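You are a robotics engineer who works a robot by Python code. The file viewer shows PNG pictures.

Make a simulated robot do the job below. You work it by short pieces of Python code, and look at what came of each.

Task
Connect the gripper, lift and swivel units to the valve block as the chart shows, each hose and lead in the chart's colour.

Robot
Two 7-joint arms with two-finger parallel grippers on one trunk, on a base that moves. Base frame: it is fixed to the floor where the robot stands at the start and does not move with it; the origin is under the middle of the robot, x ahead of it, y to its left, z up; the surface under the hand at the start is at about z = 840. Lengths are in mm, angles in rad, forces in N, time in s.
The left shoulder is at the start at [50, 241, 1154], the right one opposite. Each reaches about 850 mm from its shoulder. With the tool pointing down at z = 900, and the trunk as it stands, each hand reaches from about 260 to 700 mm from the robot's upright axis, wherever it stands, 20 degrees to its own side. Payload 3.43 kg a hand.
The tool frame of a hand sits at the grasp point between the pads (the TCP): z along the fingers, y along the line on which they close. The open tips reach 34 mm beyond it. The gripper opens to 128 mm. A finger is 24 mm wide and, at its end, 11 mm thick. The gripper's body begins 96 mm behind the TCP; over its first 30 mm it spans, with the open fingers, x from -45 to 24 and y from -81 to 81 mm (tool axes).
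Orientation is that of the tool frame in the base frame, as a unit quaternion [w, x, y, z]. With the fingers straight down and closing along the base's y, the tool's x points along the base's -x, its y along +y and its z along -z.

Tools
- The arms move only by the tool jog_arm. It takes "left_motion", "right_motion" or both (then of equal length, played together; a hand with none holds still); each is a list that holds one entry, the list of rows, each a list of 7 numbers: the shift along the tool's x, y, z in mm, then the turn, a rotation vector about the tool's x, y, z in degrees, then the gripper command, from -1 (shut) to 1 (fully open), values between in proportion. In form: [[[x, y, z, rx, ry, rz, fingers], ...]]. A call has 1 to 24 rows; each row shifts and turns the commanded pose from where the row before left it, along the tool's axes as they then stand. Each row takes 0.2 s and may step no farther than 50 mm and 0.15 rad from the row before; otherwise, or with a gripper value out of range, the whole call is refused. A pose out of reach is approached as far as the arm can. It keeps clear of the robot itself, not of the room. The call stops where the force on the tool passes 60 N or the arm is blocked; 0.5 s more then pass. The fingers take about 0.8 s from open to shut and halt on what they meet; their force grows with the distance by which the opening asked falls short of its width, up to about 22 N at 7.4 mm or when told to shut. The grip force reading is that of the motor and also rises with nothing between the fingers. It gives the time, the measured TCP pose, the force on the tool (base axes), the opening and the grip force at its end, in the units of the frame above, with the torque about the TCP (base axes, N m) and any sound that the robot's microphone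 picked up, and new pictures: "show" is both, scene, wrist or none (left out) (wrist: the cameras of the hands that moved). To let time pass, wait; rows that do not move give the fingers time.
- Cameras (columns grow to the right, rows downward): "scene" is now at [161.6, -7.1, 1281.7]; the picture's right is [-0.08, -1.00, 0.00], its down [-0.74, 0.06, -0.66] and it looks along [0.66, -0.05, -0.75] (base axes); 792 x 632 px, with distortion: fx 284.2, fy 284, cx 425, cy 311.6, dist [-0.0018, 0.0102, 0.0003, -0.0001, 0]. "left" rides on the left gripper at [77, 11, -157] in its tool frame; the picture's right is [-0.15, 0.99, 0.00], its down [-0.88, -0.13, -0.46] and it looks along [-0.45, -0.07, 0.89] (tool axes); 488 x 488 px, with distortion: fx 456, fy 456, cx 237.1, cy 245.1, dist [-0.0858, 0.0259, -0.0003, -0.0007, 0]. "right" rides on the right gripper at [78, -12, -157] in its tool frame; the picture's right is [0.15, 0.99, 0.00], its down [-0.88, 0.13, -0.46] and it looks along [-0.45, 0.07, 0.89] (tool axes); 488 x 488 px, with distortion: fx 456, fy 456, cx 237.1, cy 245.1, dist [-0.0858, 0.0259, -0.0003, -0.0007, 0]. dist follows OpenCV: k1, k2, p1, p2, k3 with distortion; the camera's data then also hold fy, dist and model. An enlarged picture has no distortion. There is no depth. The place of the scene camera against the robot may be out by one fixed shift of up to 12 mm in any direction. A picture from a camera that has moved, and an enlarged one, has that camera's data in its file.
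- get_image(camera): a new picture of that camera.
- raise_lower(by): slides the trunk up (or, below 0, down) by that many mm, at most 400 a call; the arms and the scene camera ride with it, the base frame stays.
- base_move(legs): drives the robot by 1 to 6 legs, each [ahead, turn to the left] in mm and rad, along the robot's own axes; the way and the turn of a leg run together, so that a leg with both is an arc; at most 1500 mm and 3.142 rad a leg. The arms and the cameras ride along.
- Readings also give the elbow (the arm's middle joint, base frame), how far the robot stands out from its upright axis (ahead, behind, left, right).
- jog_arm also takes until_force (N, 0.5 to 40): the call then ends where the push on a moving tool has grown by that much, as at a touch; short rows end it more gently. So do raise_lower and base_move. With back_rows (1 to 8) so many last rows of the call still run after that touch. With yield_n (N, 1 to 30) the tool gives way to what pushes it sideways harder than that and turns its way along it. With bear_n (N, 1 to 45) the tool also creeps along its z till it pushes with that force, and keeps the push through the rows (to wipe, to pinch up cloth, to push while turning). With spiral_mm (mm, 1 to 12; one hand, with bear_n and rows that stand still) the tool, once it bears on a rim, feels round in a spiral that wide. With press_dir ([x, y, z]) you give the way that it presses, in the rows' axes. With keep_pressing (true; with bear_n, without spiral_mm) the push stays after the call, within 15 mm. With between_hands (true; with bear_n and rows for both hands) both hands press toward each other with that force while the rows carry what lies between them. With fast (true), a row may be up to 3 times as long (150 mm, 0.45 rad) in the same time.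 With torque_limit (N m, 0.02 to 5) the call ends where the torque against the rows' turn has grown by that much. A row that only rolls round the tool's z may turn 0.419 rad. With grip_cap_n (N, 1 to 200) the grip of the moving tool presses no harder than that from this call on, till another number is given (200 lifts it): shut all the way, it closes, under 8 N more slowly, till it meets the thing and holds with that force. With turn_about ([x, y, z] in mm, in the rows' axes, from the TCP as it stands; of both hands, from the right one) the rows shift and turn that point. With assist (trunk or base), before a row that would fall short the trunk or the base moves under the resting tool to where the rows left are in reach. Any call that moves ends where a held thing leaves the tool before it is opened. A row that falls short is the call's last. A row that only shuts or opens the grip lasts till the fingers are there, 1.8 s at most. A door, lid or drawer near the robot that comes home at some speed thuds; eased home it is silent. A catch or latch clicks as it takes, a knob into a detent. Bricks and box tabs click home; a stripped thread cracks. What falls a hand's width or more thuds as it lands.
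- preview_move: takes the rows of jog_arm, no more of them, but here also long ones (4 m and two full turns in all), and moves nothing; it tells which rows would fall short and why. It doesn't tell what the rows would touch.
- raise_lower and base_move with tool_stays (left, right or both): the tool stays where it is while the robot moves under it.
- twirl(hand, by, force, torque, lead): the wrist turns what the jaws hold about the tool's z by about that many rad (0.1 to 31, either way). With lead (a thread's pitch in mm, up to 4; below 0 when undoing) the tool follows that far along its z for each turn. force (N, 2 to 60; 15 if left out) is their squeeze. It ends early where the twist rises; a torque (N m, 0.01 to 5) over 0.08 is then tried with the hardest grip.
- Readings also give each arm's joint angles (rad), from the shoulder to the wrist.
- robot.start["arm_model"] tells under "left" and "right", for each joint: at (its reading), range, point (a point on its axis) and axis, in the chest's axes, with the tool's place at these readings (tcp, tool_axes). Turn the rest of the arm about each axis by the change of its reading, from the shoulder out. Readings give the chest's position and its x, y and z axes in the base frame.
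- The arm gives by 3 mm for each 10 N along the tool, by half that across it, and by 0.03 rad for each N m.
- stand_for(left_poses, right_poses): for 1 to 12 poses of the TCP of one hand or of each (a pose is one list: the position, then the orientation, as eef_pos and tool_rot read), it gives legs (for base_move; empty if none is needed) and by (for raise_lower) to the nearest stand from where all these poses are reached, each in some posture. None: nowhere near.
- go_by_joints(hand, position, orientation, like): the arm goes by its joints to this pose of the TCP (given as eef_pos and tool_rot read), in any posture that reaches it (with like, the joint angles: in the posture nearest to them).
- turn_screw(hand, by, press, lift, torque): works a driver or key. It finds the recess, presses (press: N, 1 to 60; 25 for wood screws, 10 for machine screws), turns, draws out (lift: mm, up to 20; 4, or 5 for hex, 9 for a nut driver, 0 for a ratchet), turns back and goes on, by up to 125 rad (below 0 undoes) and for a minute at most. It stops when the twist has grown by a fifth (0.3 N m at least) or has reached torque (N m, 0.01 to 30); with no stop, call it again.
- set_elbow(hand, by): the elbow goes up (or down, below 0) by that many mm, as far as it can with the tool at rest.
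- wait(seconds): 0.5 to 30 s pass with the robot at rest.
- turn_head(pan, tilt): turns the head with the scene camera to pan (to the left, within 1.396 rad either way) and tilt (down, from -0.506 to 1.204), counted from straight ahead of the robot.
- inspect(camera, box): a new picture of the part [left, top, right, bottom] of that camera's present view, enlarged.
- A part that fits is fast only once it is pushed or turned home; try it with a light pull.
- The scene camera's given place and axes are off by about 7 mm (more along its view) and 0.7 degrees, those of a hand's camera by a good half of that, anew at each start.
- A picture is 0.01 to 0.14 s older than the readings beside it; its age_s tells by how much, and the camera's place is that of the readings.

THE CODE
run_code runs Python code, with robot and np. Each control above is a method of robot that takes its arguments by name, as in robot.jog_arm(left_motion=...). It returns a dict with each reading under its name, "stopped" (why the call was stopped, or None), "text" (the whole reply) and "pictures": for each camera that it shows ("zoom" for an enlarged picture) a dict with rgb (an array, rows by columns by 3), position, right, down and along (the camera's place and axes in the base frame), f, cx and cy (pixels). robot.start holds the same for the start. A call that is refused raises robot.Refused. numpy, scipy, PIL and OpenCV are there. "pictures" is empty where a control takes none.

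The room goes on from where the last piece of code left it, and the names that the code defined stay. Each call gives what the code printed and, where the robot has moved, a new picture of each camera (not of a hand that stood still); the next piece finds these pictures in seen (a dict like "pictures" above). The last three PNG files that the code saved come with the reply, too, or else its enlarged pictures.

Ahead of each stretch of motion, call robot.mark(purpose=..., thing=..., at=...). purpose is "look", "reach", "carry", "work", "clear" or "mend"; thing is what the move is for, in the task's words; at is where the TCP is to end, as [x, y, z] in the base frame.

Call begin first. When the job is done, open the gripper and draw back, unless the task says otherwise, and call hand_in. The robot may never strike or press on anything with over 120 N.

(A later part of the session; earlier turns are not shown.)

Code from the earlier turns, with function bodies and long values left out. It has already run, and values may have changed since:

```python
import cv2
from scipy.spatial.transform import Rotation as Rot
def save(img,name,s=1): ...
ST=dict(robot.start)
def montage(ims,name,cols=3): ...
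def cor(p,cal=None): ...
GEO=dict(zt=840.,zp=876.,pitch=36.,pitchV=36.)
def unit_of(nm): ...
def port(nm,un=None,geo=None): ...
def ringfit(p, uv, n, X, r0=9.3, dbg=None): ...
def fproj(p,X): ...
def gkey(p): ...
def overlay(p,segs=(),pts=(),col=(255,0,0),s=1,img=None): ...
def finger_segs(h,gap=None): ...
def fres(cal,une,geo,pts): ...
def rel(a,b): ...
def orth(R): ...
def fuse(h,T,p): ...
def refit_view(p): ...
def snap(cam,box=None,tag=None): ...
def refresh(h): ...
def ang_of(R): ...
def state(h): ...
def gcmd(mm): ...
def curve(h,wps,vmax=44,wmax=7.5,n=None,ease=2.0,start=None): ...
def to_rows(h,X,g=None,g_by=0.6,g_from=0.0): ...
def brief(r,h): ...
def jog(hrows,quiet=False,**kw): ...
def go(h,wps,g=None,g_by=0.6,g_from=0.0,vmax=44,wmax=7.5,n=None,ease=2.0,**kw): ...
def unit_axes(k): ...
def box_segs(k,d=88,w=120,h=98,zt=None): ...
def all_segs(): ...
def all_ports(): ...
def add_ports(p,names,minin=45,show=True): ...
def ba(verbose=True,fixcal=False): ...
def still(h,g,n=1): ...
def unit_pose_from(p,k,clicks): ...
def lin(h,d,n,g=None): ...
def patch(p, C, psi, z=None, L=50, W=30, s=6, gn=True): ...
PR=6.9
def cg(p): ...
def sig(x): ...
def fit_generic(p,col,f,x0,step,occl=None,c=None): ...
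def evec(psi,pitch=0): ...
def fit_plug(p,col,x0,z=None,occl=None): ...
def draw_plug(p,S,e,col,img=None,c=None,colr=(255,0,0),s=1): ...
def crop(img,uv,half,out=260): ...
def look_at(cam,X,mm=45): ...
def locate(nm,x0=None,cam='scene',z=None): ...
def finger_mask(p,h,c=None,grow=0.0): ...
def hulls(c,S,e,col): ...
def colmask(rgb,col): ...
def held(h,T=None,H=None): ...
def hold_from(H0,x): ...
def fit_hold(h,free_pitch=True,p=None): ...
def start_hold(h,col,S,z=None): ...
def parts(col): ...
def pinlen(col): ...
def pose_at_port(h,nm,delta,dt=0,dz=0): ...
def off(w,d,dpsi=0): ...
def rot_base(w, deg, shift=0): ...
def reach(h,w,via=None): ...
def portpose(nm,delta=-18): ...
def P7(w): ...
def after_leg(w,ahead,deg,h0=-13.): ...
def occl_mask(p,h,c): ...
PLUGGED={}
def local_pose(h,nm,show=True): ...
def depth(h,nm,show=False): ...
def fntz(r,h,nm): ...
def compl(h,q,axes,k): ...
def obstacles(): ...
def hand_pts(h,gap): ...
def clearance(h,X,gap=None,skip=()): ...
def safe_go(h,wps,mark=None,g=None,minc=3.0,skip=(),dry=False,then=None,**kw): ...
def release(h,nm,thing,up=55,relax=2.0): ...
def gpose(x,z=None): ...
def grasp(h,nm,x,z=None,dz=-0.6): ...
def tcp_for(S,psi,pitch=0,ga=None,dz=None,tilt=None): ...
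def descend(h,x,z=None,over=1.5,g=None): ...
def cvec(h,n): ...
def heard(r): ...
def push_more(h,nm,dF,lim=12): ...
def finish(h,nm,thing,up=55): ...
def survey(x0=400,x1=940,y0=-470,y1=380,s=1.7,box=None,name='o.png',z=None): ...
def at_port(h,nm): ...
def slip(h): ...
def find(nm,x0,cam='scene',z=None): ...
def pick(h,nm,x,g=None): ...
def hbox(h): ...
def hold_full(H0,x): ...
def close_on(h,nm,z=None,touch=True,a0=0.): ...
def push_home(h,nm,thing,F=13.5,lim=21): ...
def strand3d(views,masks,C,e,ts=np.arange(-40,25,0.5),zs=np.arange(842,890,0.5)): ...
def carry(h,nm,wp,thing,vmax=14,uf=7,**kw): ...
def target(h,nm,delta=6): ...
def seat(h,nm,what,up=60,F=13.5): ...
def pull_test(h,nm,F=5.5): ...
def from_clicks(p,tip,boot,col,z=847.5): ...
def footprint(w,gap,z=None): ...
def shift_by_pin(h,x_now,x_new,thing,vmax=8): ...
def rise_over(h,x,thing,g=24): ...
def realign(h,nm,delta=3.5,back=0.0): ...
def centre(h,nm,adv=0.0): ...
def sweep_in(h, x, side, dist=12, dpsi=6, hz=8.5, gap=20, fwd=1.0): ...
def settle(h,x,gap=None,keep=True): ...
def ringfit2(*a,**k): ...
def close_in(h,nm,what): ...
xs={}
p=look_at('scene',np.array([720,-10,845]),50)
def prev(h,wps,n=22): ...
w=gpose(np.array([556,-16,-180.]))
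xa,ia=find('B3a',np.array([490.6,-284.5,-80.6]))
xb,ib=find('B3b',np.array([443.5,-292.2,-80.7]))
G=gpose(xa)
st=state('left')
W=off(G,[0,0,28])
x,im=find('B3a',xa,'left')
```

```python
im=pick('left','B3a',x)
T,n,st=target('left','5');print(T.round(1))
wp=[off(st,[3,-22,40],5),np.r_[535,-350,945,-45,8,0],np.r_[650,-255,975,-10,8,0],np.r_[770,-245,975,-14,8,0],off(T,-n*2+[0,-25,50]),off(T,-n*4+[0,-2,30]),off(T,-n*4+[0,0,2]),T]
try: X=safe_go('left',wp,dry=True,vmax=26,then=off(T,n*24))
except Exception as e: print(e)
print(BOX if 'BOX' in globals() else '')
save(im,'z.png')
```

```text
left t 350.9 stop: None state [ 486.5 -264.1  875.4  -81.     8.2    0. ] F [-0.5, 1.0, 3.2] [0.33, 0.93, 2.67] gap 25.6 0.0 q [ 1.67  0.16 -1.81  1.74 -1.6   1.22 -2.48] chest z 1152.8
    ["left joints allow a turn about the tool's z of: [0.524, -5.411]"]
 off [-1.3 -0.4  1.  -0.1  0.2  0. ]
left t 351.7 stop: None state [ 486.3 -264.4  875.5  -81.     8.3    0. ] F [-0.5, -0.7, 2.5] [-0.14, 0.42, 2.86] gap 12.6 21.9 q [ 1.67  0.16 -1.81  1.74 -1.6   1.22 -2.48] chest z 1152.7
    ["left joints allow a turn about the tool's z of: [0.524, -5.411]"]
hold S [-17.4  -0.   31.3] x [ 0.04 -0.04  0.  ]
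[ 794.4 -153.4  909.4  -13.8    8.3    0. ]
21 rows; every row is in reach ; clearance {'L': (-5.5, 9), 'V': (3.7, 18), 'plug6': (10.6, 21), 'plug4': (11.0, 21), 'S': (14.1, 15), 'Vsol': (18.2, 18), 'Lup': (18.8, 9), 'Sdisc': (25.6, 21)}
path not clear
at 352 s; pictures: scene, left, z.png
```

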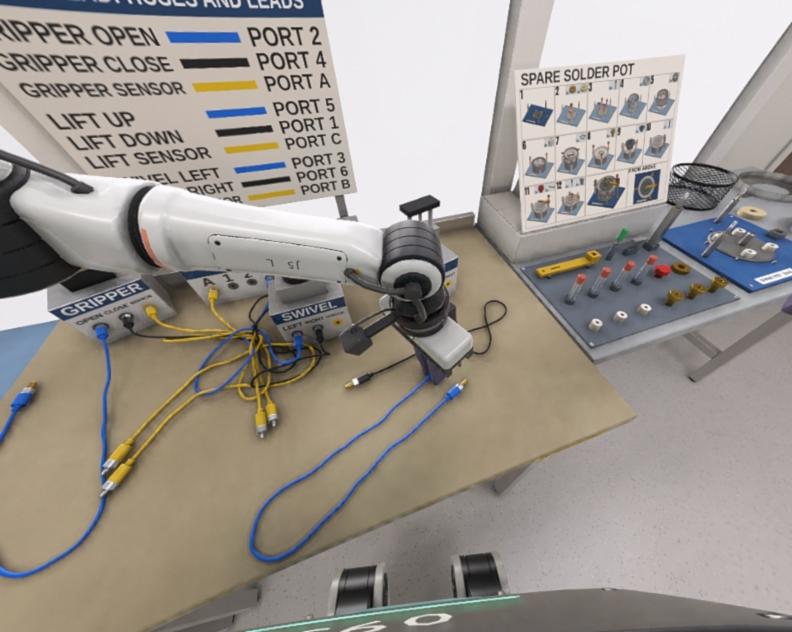

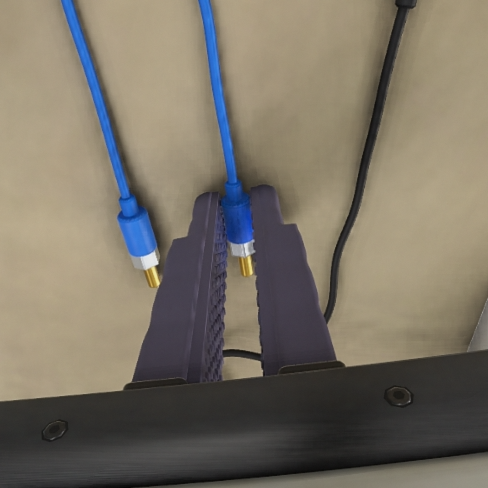

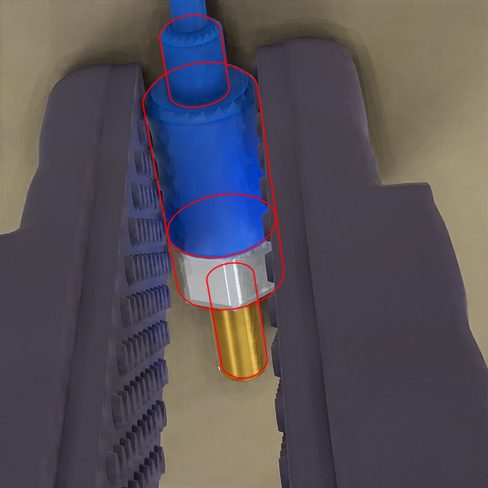

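```python
for nm,c,A,hs in obstacles(): print(nm,c.round(0),np.round(hs,0))
wp=[off(st,[3,-22,40],5),np.r_[530,-335,945,-45,8,0],np.r_[585,-250,975,-15,8,0],np.r_[680,-248,975,-14,8,0],np.r_[765,-250,975,-14,8,0],off(T,-n*9+[-6,-25,52]),off(T,-n*7+[0,-2,32]),off(T,-n*5+[0,0,2]),T]
try: X=safe_go('left',wp,dry=True,vmax=26,then=off(T,n*24));print(X.round(0))
except Exception as e: print(e)
```

```text
S [ 709. -142.  890.] [45. 60. 50.]
G [931. 162. 890.] [45. 60. 50.]
L [ 673. -361.  890.] [45. 60. 50.]
Sup [ 709. -142.  956.] [28. 38. 16.]
Sdisc [ 709. -142.  980.] [26. 26.  8.]
Lup [ 673. -361.  995.] [23. 40. 55.]
Gup [ 931.  162. 1002.] [23. 42. 62.]
V [ 888. -139.  890.] [ 45. 175.  50.]
Vsol [ 895. -103.  951.] [ 32. 108.  11.]
chart [ 938. -136. 1245.] [ 18. 245. 255.]
plugLD [ 610. -364.  879.] [18.  7.  7.]
plugA [861.  16. 879.] [18.  7.  7.]
plugSL [654. -95. 879.] [18.  7.  7.]
plugGS [874. 117. 879.] [18.  7.  7.]
plug3 [835. -89. 879.] [18.  7.  7.]
plugGC [868. 152. 879.] [18.  7.  7.]
plugGO [863. 188. 879.] [18.  7.  7.]
plug4 [ 827. -124.  879.] [18.  7.  7.]
plug6 [ 809. -194.  879.] [18.  7.  7.]
plugSR [ 647. -130.  879.] [18.  7.  7.]
22 rows; every row is in reach ; clearance {'V': (6.0, 22), 'plug6': (10.6, 22), 'plug4': (11.0, 22), 'S': (15.1, 17), 'L': (24.6, 9), 'Sdisc': (25.6, 22), 'Vsol': (27.0, 19), 'Lup': (27.5, 14)}
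[[ 488. -271.  887.  -79.    8.    0.]
 [ 493. -285.  907.  -74.    8.    0.]
 [ 502. -300.  923.  -67.    8.    0.]
 [ 511. -313.  931.  -59.    8.    0.]
 [ 522. -319.  939.  -52.    8.    0.]
 [ 533. -318.  946.  -44.    8.    0.]
 [ 545. -308.  953.  -37.    8.    0.]
 [ 559. -291.  961.  -29.    8.    0.]
 [ 575. -272.  967.  -23.    8.    0.]
 [ 596. -257.  972.  -18.    8.    0.]
 [ 620. -250.  975.  -15.    8.    0.]
 [ 646. -249.  975.  -14.    8.    0.]
 [ 672. -249.  975.  -14.    8.    0.]
 [ 698. -249.  975.  -14.    8.    0.]
 [ 723. -249.  975.  -14.    8.    0.]
 [ 749. -245.  974.  -14.    8.    0.]
 [ 767. -228.  971.  -14.    8.    0.]
 [ 774. -204.  966.  -14.    8.    0.]
 [ 780. -179.  959.  -14.    8.    0.]
 [ 786. -159.  945.  -14.    8.    0.]
 [ 789. -153.  921.  -14.    8.    0.]
 [ 794. -153.  909.  -14.    8.    0.]]
at 352 s; pictures: scene
```

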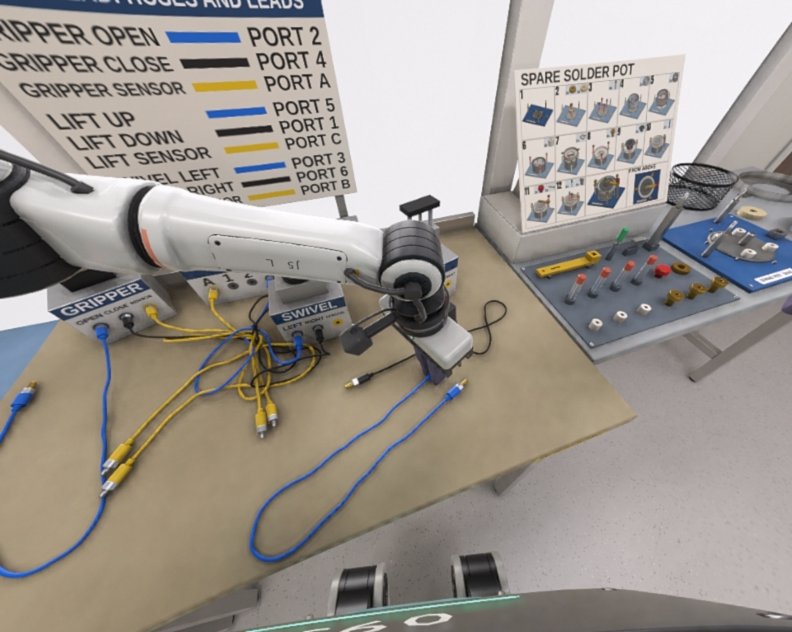

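```python
wp=[off(st,[3,-22,40],5),np.r_[530,-335,945,-45,8,0],np.r_[585,-248,970,-15,8,0],np.r_[680,-246,972,-14,8,0],np.r_[762,-254,958,-14,8,0],off(T,-n*7+[-10,-45,36]),off(T,-n*6+[0,0,34])]
r=safe_go('left',wp,('carry','blue hose plug to port 5',T),vmax=24,then=T)
p,s=slip('left');print(s)
```

```text
22 rows; every row is in reach ; clearance {'V': (12.0, 21), 'S': (16.0, 18), 'Lup': (21.5, 16), 'plug6': (23.8, 21), 'L': (25.1, 10), 'plug4': (27.2, 22)}
left t 356.5 stop: None state [ 789.6 -151.8  943.7  -13.7    8.4   -0.1] F [-0.4, -0.9, -0.2]  gap 12.6 22.4 q [ 1.76  0.44 -1.84  1.14 -1.46  1.39 -2.2 ] chest z 1152.4
    ["left joints allow a turn about the tool's z of: [0.698, -5.236]"]
[(-0.33, 0.22, 0.68), (-0.78, -0.11, 0.89)]
at 357 s; pictures: scene, left, 1092_zoom.png
```

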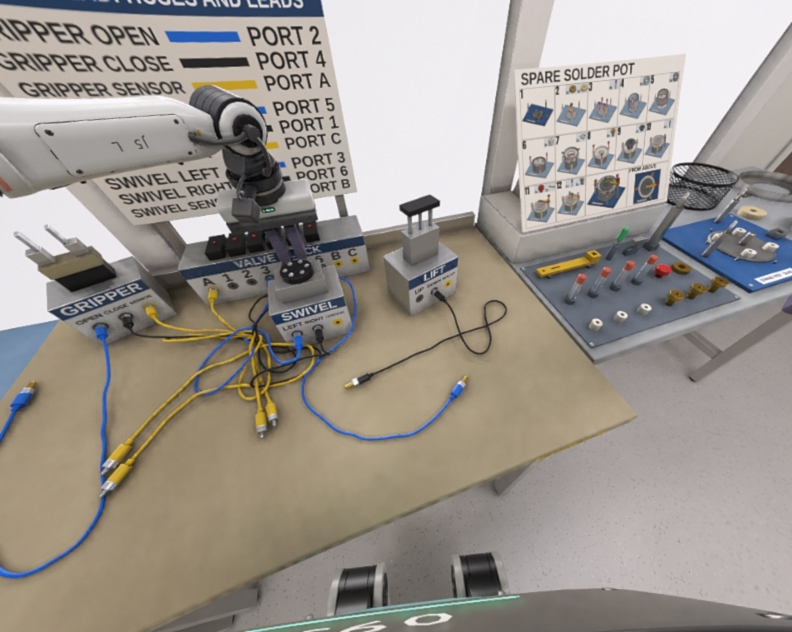

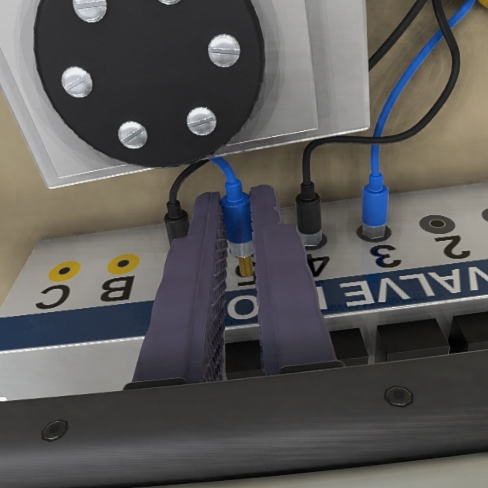

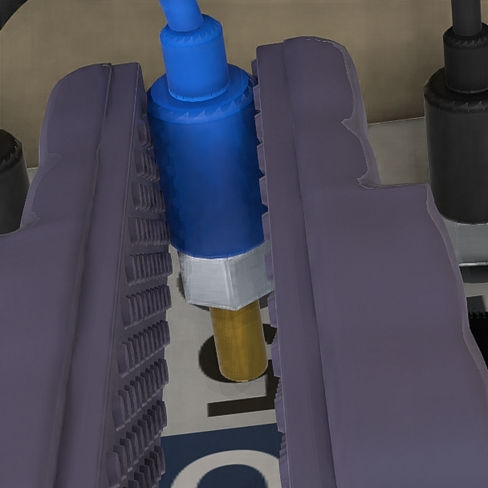

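```python
T,n,st=target('left','5')
r=carry('left','5',[off(T,-n*3+[0,0,12]),off(T,-n*2+[0,0,1]),T],'blue hose plug to port 5',vmax=10)
```

```text
5 rows; every row is in reach ; clearance {'V': (6.0, 5), 'plug4': (10.9, 4), 'plug6': (11.0, 4), 'S': (22.1, 4), 'Sdisc': (25.1, 5)}
left t 358.7 stop: None state [ 792.4 -153.6  908.2  -13.8    8.4    0. ] F [0.7, -0.6, 1.4]  gap 12.6 22.2 q [ 1.7   0.43 -1.85  1.12 -1.48  1.33 -2.21] chest z 1152.4
    ["left joints allow a turn about the tool's z of: [0.698, -5.236]"]
rings [('2', [-0.44, 1.28], 120), ('5', [0.04, 1.13], 53), ('B', [0.3, 1.05], 120), ('C', [0.3, 1.0], 120)] corr ntz [-0.42 -0.16 -0.39] cost 0.5 
 tip-port (n,t,z) [-8.35 -0.65  0.16] axis t,z deg [0.05 0.05]
 slip [(-1.33, -2.56, 0.32), (-0.22, -0.11, 0.89)] err [-7.35 -0.65 -0.64]
at 359 s; pictures: scene, left, a.png
```

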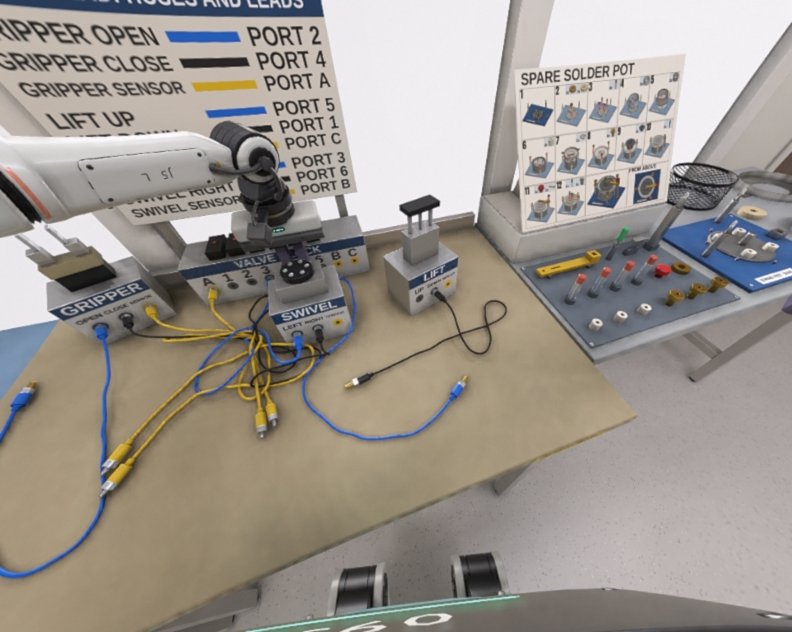

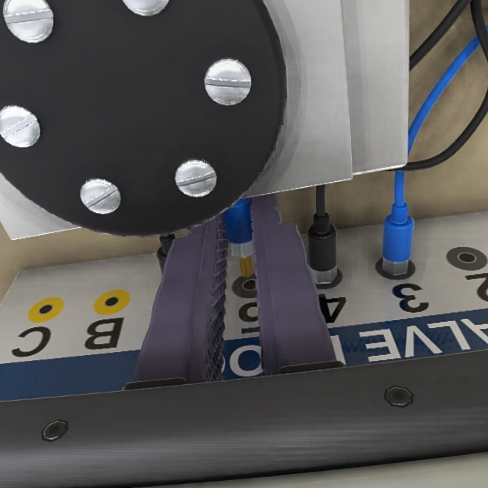

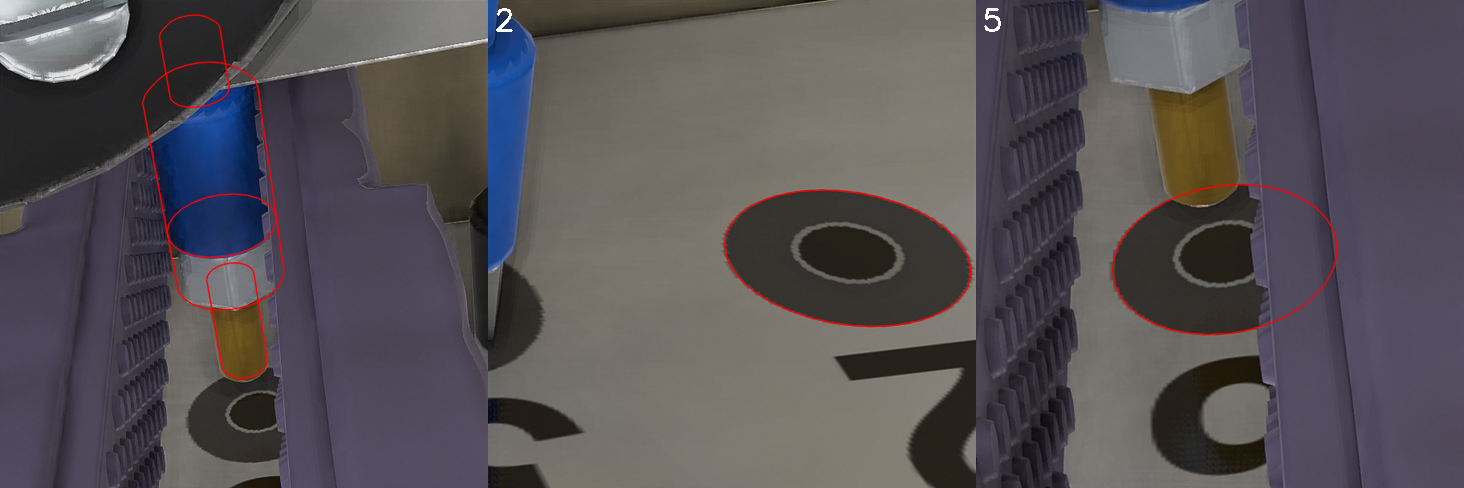

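```python
close_in('left','5','blue hose plug')
ok=seat('left','5','blue hose plug',up=115)
print(ok,PLUGGED)
```

```text
left t 359.3 stop: None state [ 798.3 -154.   908.4  -13.8    8.4    0.1] F [-0.2, -0.3, -0.1]  gap 12.6 22.2 q [ 1.69  0.42 -1.85  1.09 -1.48  1.33 -2.23] chest z 1152.4
    ["left joints allow a turn about the tool's z of: [0.698, -5.236]"]
rings [('2', [-1.56, 2.1], 120), ('5', [-0.6, 1.7], 41), ('B', [-0.17, 1.46], 120), ('C', [-0.1, 1.33], 120)] corr ntz [-0.85  0.37 -0.33] cost 1.1 
 tip-port (n,t,z) [-3.01  0.99  0.37] axis t,z deg [0.16 0.03]
 slip [(-0.33, 0.22, 0.38), (-0.22, -0.11, 0.89)] err [-2.01  0.99 -0.43]
left t 359.8 stop: None state [ 797.9 -154.3  908.7  -13.7    8.4    0. ] F [0.6, 0.7, -0.7]  gap 12.6 22.0 q [ 1.69  0.42 -1.85  1.08 -1.48  1.33 -2.23] chest z 1152.4
    ["left joints allow a turn about the tool's z of: [0.698, -5.236]"]
rings [('2', [0.35, 0.37], 108), ('5', [0.32, 0.49], 54), ('B', [0.35, 0.49], 120), ('C', [0.25, 0.5], 120)] corr ntz [ 0.09 -0.43 -0.46] cost 0.5 
 tip-port (n,t,z) [-2.29 -0.4   0.66] axis t,z deg [0.07 0.08]
 slip [(-0.33, 0.22, 0.43), (-0.22, -0.11, 0.89)] err [-1.29 -0.4  -0.14]
left t 362.6 stop: None state [ 814.7 -158.   908.   -13.9    7.4    0.1] F [-13.4, 2.6, 1.2] [-12.97, 3.08, 1.52] gap 12.6 22.1 q [ 1.66  0.35 -1.83  0.92 -1.45  1.35 -2.33] chest z 1152.8
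    ["left joints allow a turn about the tool's z of: [0.524, -5.411]", 'heard: snap']
 F ntz [-13.3  -0.1   1.5] tip [14.42  0.14 -0.32] slip [(-0.33, 0.11, 0.69), (-1.0, -0.22, 0.85)]
left t 364.7 stop: None state [ 814.  -158.3  907.5  -13.7    8.6    0. ] F [3.6, -1.8, -1.2] [3.5, -1.51, -0.98] gap 12.6 21.9 q [ 1.67  0.38 -1.84  0.98 -1.48  1.34 -2.29] chest z 1151.9
    ["left joints allow a turn about the tool's z of: [0.698, -5.236]"]
 pull F ntz [ 3.8 -0.6 -1. ] tip [14.38  0.16 -0.16] slip [(-0.33, 0.22, 0.7), (-0.78, -0.22, 0.85)] HOLDS
left t 366.6 stop: None state [ 796.8 -155.9 1022.5  -13.8    8.1    0.1] F [0.5, 0.5, 0.6]  gap 27.6 0.0 q [ 1.85  0.38 -1.77  1.   -1.41  1.54 -2.29] chest z 1151.9
    ["left joints allow a turn about the tool's z of: [0.698, -5.411]"]
True {'LD': 'K', 'A': 'Y', 'SL': 'B', 'GS': 'Y', '3': 'B', 'GC': 'K', 'GO': 'B', '4': 'K', '6': 'K', 'SR': 'K', '5': 'B'}
at 367 s; pictures: scene, left, a.png
```

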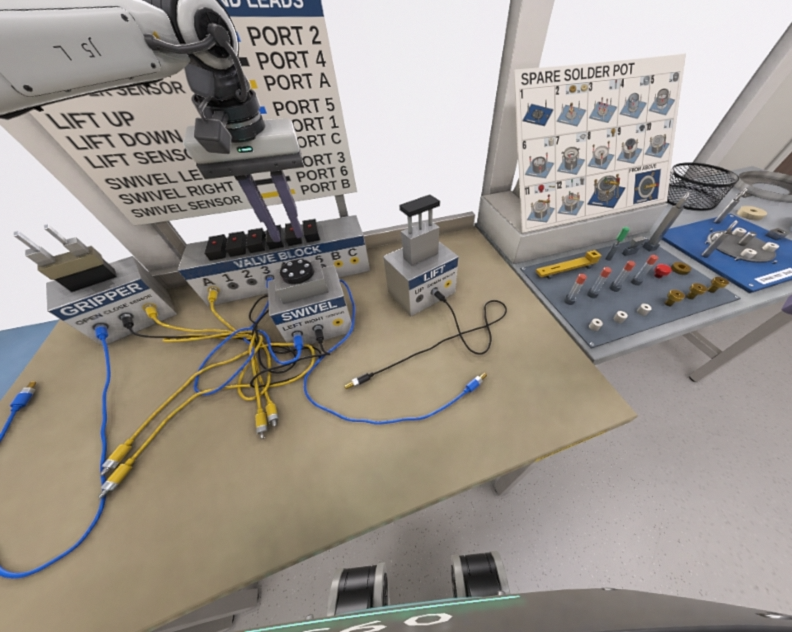

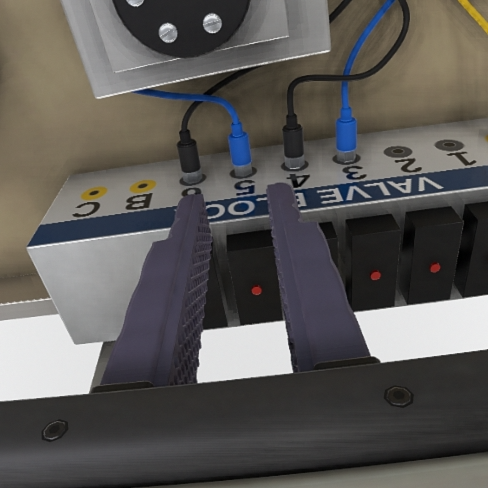

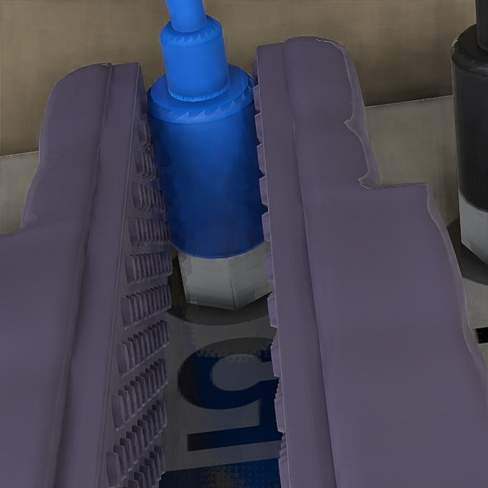

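```python
p=snap('scene');x0=from_clicks(p,(486,373),(466,390),'B');print(x0.round(1))
xb,ib=find('B3b',x0)
G=gpose(xb);st=state('left');W=off(G,[0,0,28])
r=safe_go('left',[off(st,[-15,-60,22],-3),np.r_[690,-245,1050,-25,8,0],np.r_[540,-275,1020,-60,8,0],off(W,[8,5,45],3),W],('reach','blue hose plug for LIFT UP',G),g=25)
x,im=find('B3b',xb,'left');montage([ib,im],'m.png')
```

```text
[ 435.6 -329.1  -83. ]
B3b scene [ 432.6 -329.5  -85. ] -410
13 rows; every row is in reach ; clearance {}
left t 370.7 stop: None state [ 431.3 -309.2  901.3  -85.1    8.4    0.2] F [0.0, -0.1, 0.3]  gap 25.5 0.0 q [ 1.71 -0.04 -1.76  1.63 -1.53  1.26 -2.47] chest z 1151.3
    ["left joints allow a turn about the tool's z of: [0.524, -5.585]"]
B3b left [ 434.6 -329.9  -84.8] -370
at 371 s; pictures: scene, left, m.png
```

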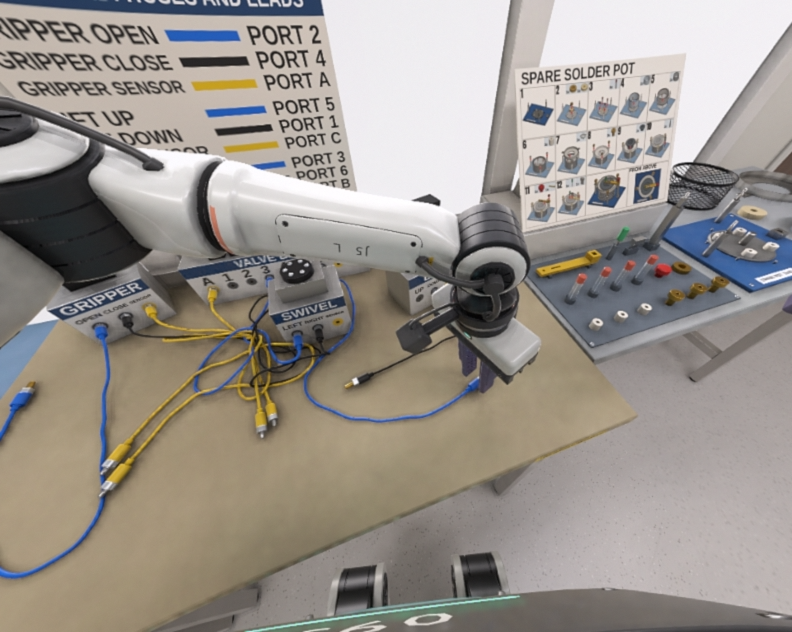

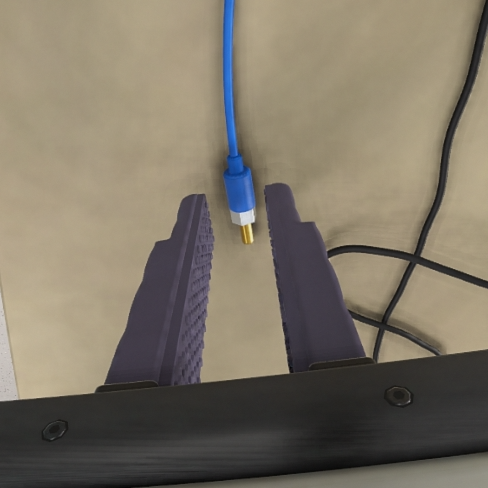

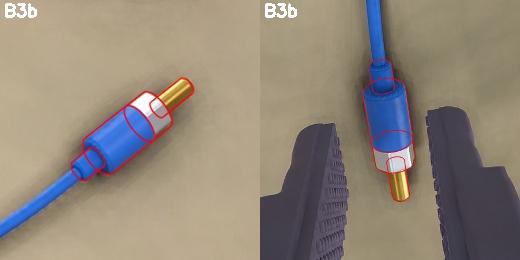

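```python
im=pick('left','B3b',x)
T,n,st=target('left','LU');print(T.round(1))
wp=[off(st,[5,-8,32],6),np.r_[480,-328,922,-35,8,0],off(T,-n*45+[0,0,6],-3),off(T,-n*14),T]
r=carry('left','LU',wp,'blue hose plug to LIFT UP',vmax=22,uf=None)
```

```text
left t 372.3 stop: None state [ 432.  -306.6  875.6  -85.1    8.1   -0.3] F [-0.2, 0.4, 0.4] [-0.43, -0.25, 0.02] gap 25.5 0.0 q [ 1.67 -0.04 -1.8   1.63 -1.57  1.22 -2.46] chest z 1151.2
    ["left joints allow a turn about the tool's z of: [0.524, -5.411]"]
 off [-0.7  1.9  1.2 -0.3  0.1 -0.3]
left t 373.0 stop: None state [ 432.5 -306.   875.8  -85.     8.    -0.3] F [-0.2, -0.1, 1.1] [0.25, 0.81, 1.12] gap 25.5 0.3 q [ 1.67 -0.04 -1.8   1.63 -1.57  1.22 -2.46] chest z 1151.2
    ["left joints allow a turn about the tool's z of: [0.524, -5.411]"]
left t 373.9 stop: None state [ 433.  -306.   874.6  -85.     8.    -0.1] F [1.1, -0.1, 1.9] [0.83, 0.0, 1.87] gap 12.4 22.0 q [ 1.67 -0.04 -1.8   1.63 -1.57  1.23 -2.46] chest z 1151.2
    ["left joints allow a turn about the tool's z of: [0.524, -5.411]"]
hold S [-19.9   0.1  31.5] x [2.56 0.08 0.  ]
[ 581.8 -329.7  909.1    2.9    8.     0. ]
15 rows; every row is in reach ; clearance {'L': (6.0, 15), 'plugLD': (10.9, 15)}
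left t 377.3 stop: None state [ 582.1 -328.2  908.8    2.8    8.     0. ] F [0.4, 1.2, 0.4]  gap 12.3 22.2 q [ 1.71 -0.11 -1.84  1.1  -1.45  1.41 -1.41] chest z 1153.5
    ["left joints allow a turn about the tool's z of: [1.571, -4.538]"]
rings [('LU', [0.39, 0.91], 51), ('LS', [0.46, 1.09], 120)] corr ntz [-0.03 -0.31 -0.67] cost 0.4 
 tip-port (n,t,z) [-5.74  1.05  0.52] axis t,z deg [-0.17 -0.04]
 slip [(-0.33, 0.11, 0.82), (0.0, -0.11, 0.96)] err [-4.74  1.05 -0.28]
at 377 s; pictures: scene, left, a.png
```

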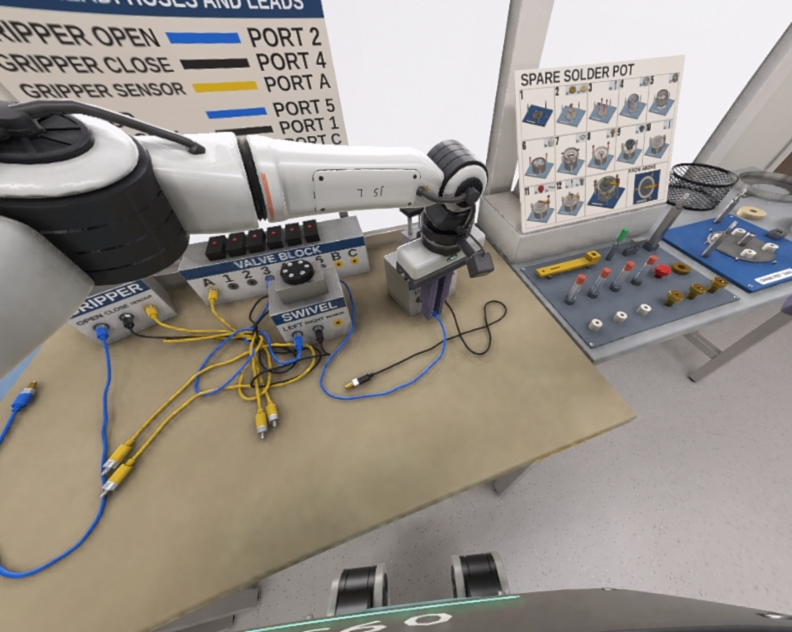

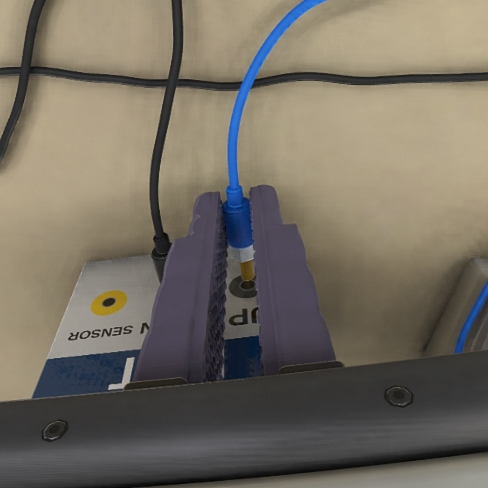

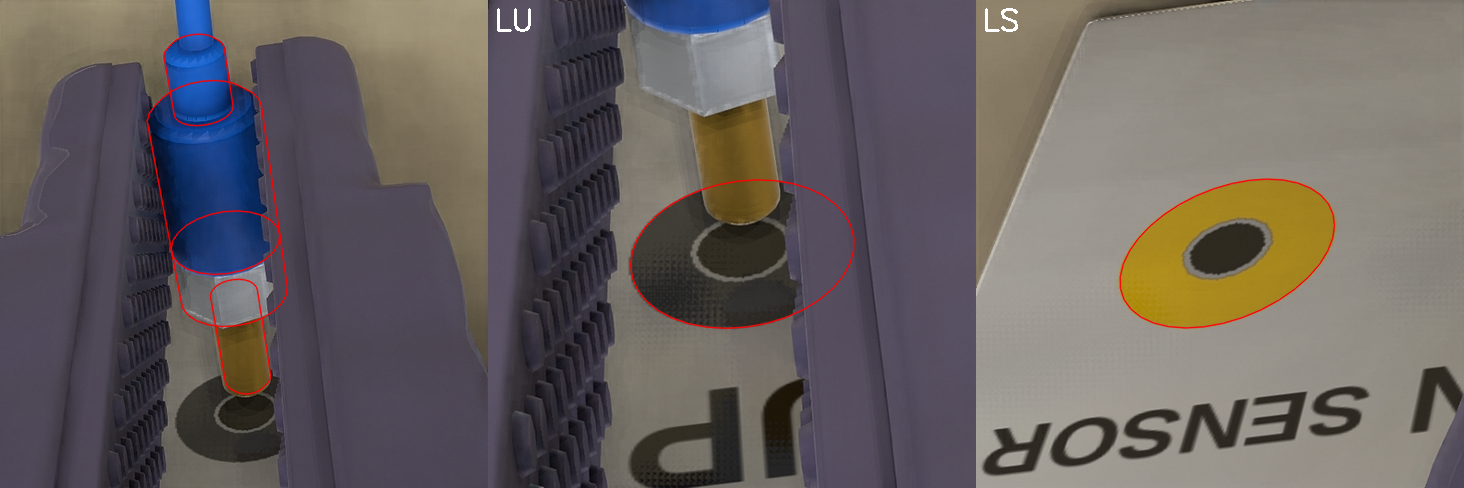

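```python
close_in('left','LU','blue hose plug')
ok=seat('left','LU','blue hose plug',up=55)
print(ok,PLUGGED)
survey()
```

```text
left t 378.0 stop: None state [ 584.3 -330.6  909.9    2.8    8.    -0. ] F [0.2, -0.2, 0.9]  gap 12.3 21.8 q [ 1.71 -0.12 -1.84  1.08 -1.45  1.41 -1.42] chest z 1153.5
    ["left joints allow a turn about the tool's z of: [1.571, -4.538]"]
rings [('LU', [-1.37, 0.33], 55), ('LS', [-1.6, 0.26], 115)] corr ntz [ 0.31  1.   -0.64] cost 0.8 
 tip-port (n,t,z) [-3.21  0.17  1.73] axis t,z deg [-0.03  0.01]
 slip [(-0.33, 0.11, 0.82), (0.0, -0.11, 0.94)] err [-2.21  0.17  0.93]
left t 378.6 stop: None state [ 584.9 -329.7  908.7    2.8    8.    -0. ] F [0.5, -0.4, 0.5]  gap 12.3 21.3 q [ 1.71 -0.12 -1.84  1.08 -1.45  1.41 -1.42] chest z 1153.5
    ["left joints allow a turn about the tool's z of: [1.571, -4.538]"]
rings [('LU', [-0.42, 0.76], 55), ('LS', [-0.39, 0.72], 120)] corr ntz [-0.06  0.31 -0.51] cost 0.2 
 tip-port (n,t,z) [-3.09  0.15  0.53] axis t,z deg [-0.08 -0.04]
 slip [(-0.33, 0.22, 0.82), (0.0, -0.11, 0.95)] err [-2.09  0.15 -0.27]
left t 380.9 stop: None state [ 602.4 -328.6  909.     2.9    7.1    0.3] F [-12.5, 0.7, 2.7] [-12.9, 1.45, 2.84] gap 12.3 22.9 q [ 1.7  -0.12 -1.84  1.   -1.44  1.42 -1.5 ] chest z 1156.1
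    ["left joints allow a turn about the tool's z of: [1.396, -4.538]", 'heard: snap']
 F ntz [-12.8   2.1   2.8] tip [13.82  0.39  0.49] slip [(-0.33, 0.11, 0.82), (0.22, -0.33, 0.81)]
left t 382.0 stop: None state [ 601.9 -329.4  907.8    3.3    8.6    0.3] F [5.4, 0.0, 0.8] [5.33, 1.08, 0.85] gap 12.3 22.3 q [ 1.7  -0.12 -1.84  1.03 -1.46  1.41 -1.46] chest z 1155.2
    ["left joints allow a turn about the tool's z of: [1.396, -4.538]"]
 pull F ntz [5.4 0.8 0.8] tip [14.17  0.22  0.3 ] slip [(-0.33, 0.11, 0.82), (0.22, -0.33, 0.8)] HOLDS
left t 383.6 stop: None state [ 593.9 -330.   962.5    2.8    7.9    0.1] F [-0.7, 0.4, 0.2]  gap 27.0 0.0 q [ 1.79 -0.11 -1.78  1.04 -1.4   1.5  -1.48] chest z 1155.1
    ["left joints allow a turn about the tool's z of: [1.396, -4.538]"]
True {'LD': 'K', 'A': 'Y', 'SL': 'B', 'GS': 'Y', '3': 'B', 'GC': 'K', 'GO': 'B', '4': 'K', '6': 'K', 'SR': 'K', '5': 'B', 'LU': 'B'}
at 384 s; pictures: scene, left, a.png, o.png
```

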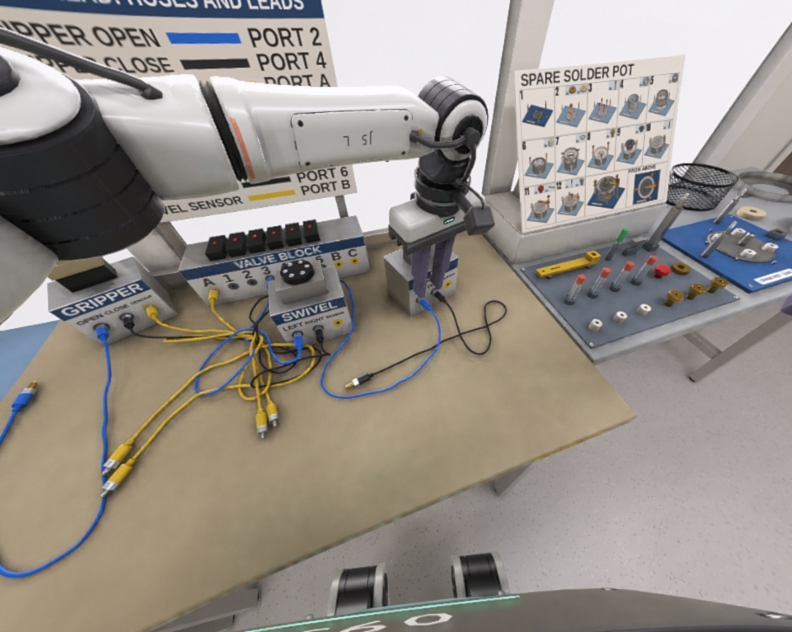

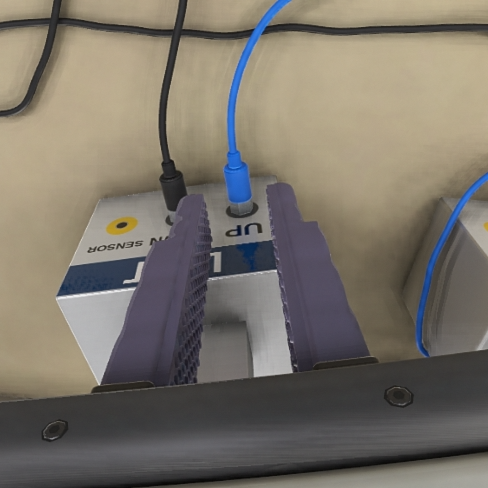

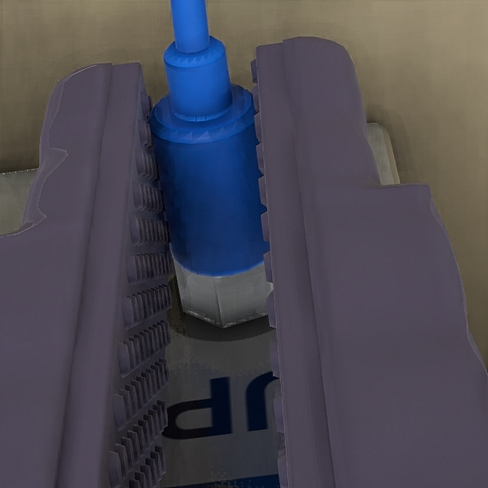

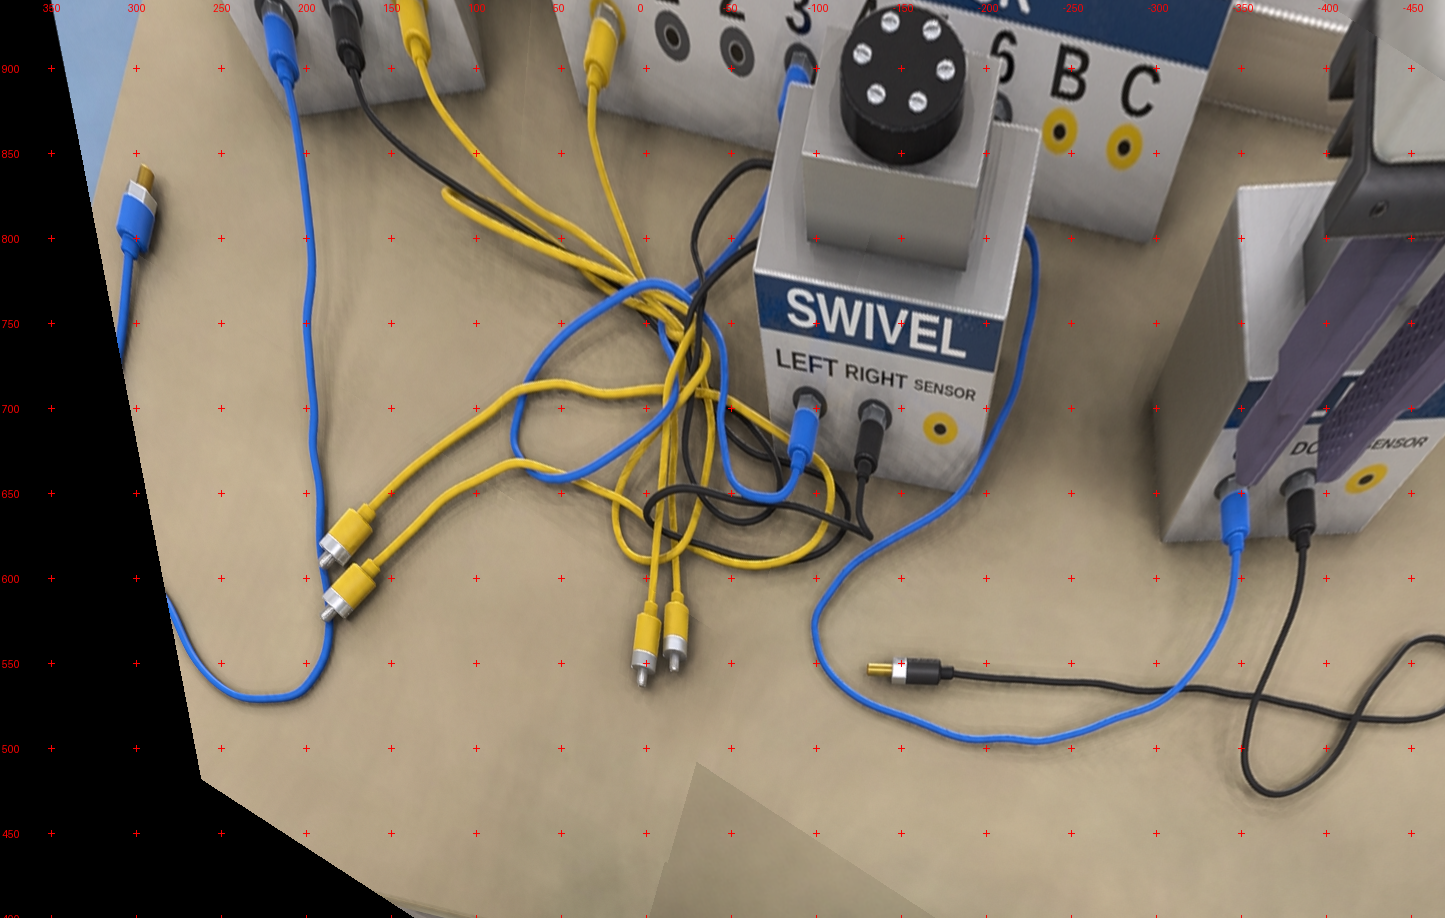

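```python
p=look_at('scene',np.array([575,-8,848]),40);save(p['rgb'],'z.png');pz=p
```

```text
at 384 s; pictures: z.png
```

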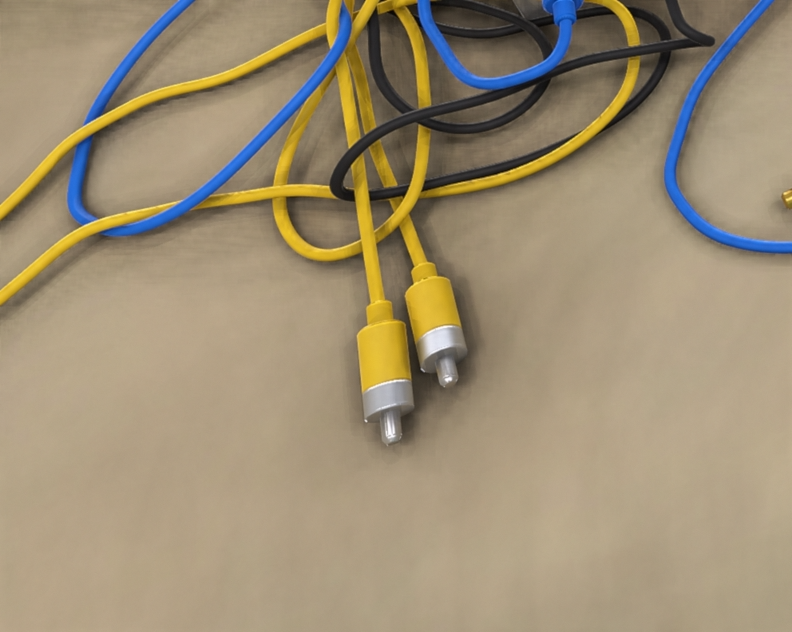

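```python
def fit_pitched(p,col,x0,pitch0=0.,occl=None):
    def f(x):
        pt=x[3];z=GEO['zt']+PR*np.cos(np.radians(pt))+(27*np.sin(np.radians(pt)) if pt>0 else 0)
        return np.array([x[0],x[1],z]),evec(x[2],pt)
    x,s=fit_generic(p,col,f,np.r_[x0[:3],pitch0],[2,2,4,5],occl);return x,s,f(x)
print(evec(0,10))
im=None
for nm,tip,boot in[('Y3a',(391,443),(378,302)),('Y3b',(449,386),(424,264))]:
    x0=from_clicks(pz,tip,boot,'Y');x,s,(S,e_)=fit_pitched(pz,'Y',x0);print(nm,x0.round(1),x.round(1),s);im=draw_plug(pz,S,e_,'Y',img=im);xs[nm]=x
save(cv2.resize(im[220:480,290:550],None,fx=3,fy=3),'z.png')
def roll_about(w,X,n,deg):
    Rr=Rot.from_rotvec(n*np.radians(deg));return np.r_[X+Rr.apply(w[:3]-X),w[3],w[4],w[5]+deg]
X_,n_=port('LS')
for d in(0,-6,-10,-14):
    w=roll_about(portpose('LS'),X_,n_,d);print(d,w.round(0),prev('left',[np.r_[520,-250,930,-10,8,0],off(w,[-90,0,10]),off(w,[-40,0,0]),w]))
```

```text
[0.985 0.    0.174]
Y3a [546.3   1.1 172.4] [545.1   1.  167.3 -15.1] -465.6482238769531
Y3b [552.9 -17.3 176.2] [553.  -17.3 176.2  -4.3] -380.1181640625
0 [ 612. -400.  908.    3.    8.    0.] left hand would fall short: row 14, 15, 16, 20, 21, 22 (row 14: the arm would meet the robot's body; short by 4.0 mm and 0.0 rad; no clear posture reaches the last pose from here; it does with the base 100.0 mm ahead and 0.0 to the left; it does with the tool turned by [-0.262, -0.017, -0.035] rad about the base axes; with assist the robot looks for a place from which the rows are in reach)
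-6 [ 612. -397.  907.    3.    8.   -6.] left hand would fall short: row 22 (row 22: the arm would meet the robot's body; short by 6.0 mm and 0.0 rad; no clear posture reaches the last pose from here; it does with the base 100.0 mm ahead and 0.0 to the left; it does with the tool turned by [-0.262, -0.017, -0.035] rad about the base axes; with assist the robot looks for a place from which the rows are in reach)
-10 [ 612. -395.  907.    3.    8.  -10.] every row is in reach
-14 [ 612. -393.  907.    3.    8.  -14.] every row is in reach
at 384 s; pictures: scene, z.png
```

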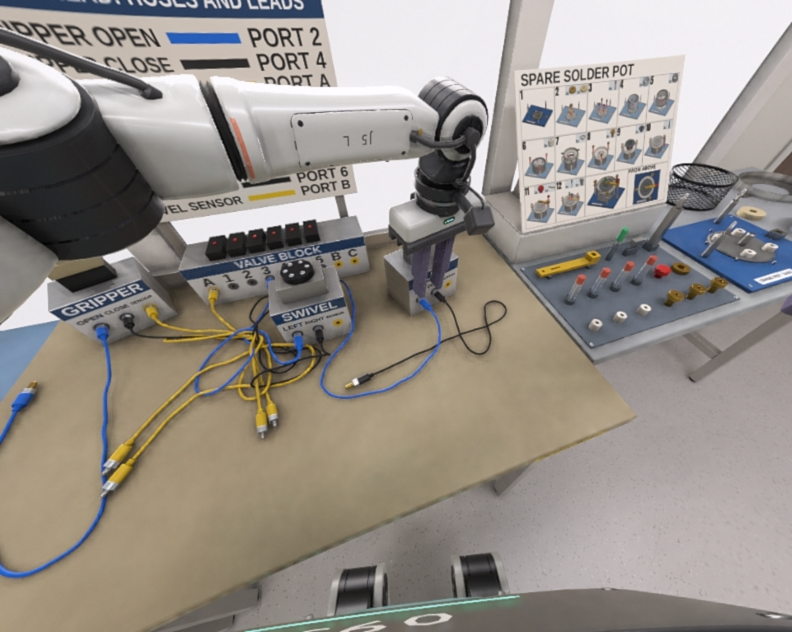

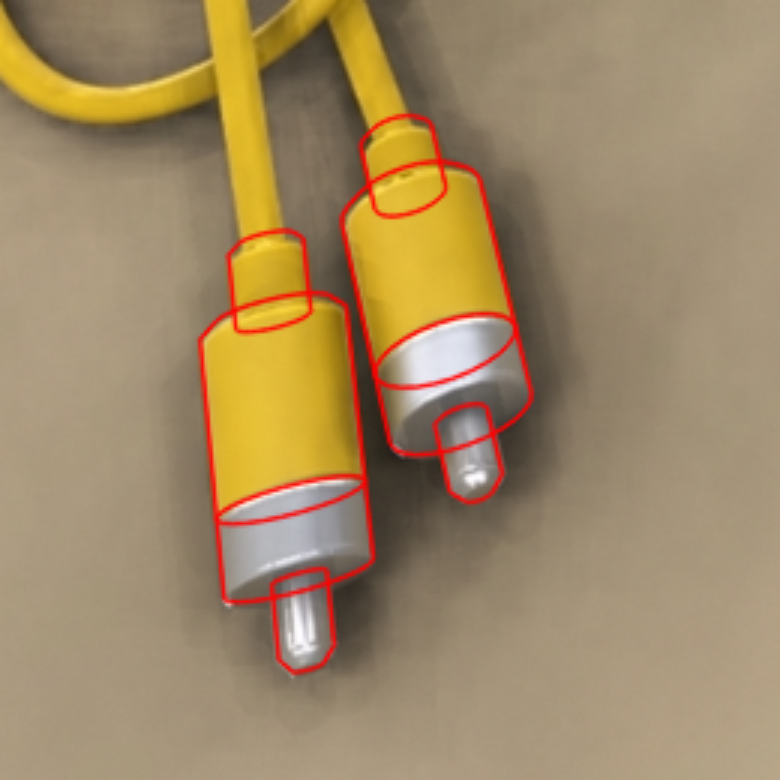

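```python
ya=xs['Y3a'][:3];e=evec(ya[2]);t=evec(ya[2]+90);G=gpose(ya);st=state('left');W=off(G,e*21-t*1.5+[0,0,32])
r=safe_go('left',[off(st,[-50,15,8],10),np.r_[510,-170,975,85,8,0],off(W,[-5,-15,40],-12),W],('reach','yellow lead plug for LIFT SENSOR',G),g=19)
ph=look_at('left',np.r_[ya[:2],847.5]+t*6-e*12,42)
im=None
for nm in('Y3a','Y3b'):
    x=xs[nm];im=draw_plug(ph,np.r_[x[:2],847.4],evec(x[2],x[3]),'Y',img=im)
save(np.concatenate([ph['rgb'],im],1),'z.png')
```

```text
23 rows; every row is in reach ; clearance {'L': (20.6, 1)}
left t 388.7 stop: None state [545.6   3.4 909.  167.7   7.9  -0.1] F [-1.0, -0.4, -0.3]  gap 19.4 0.1 q [ 2.09  0.92 -2.2   2.21 -1.29  1.25  1.4 ] chest z 1148.9
    ["left joints allow a turn about the tool's z of: [4.363, -1.571]"]
at 389 s; pictures: scene, left, z.png
```

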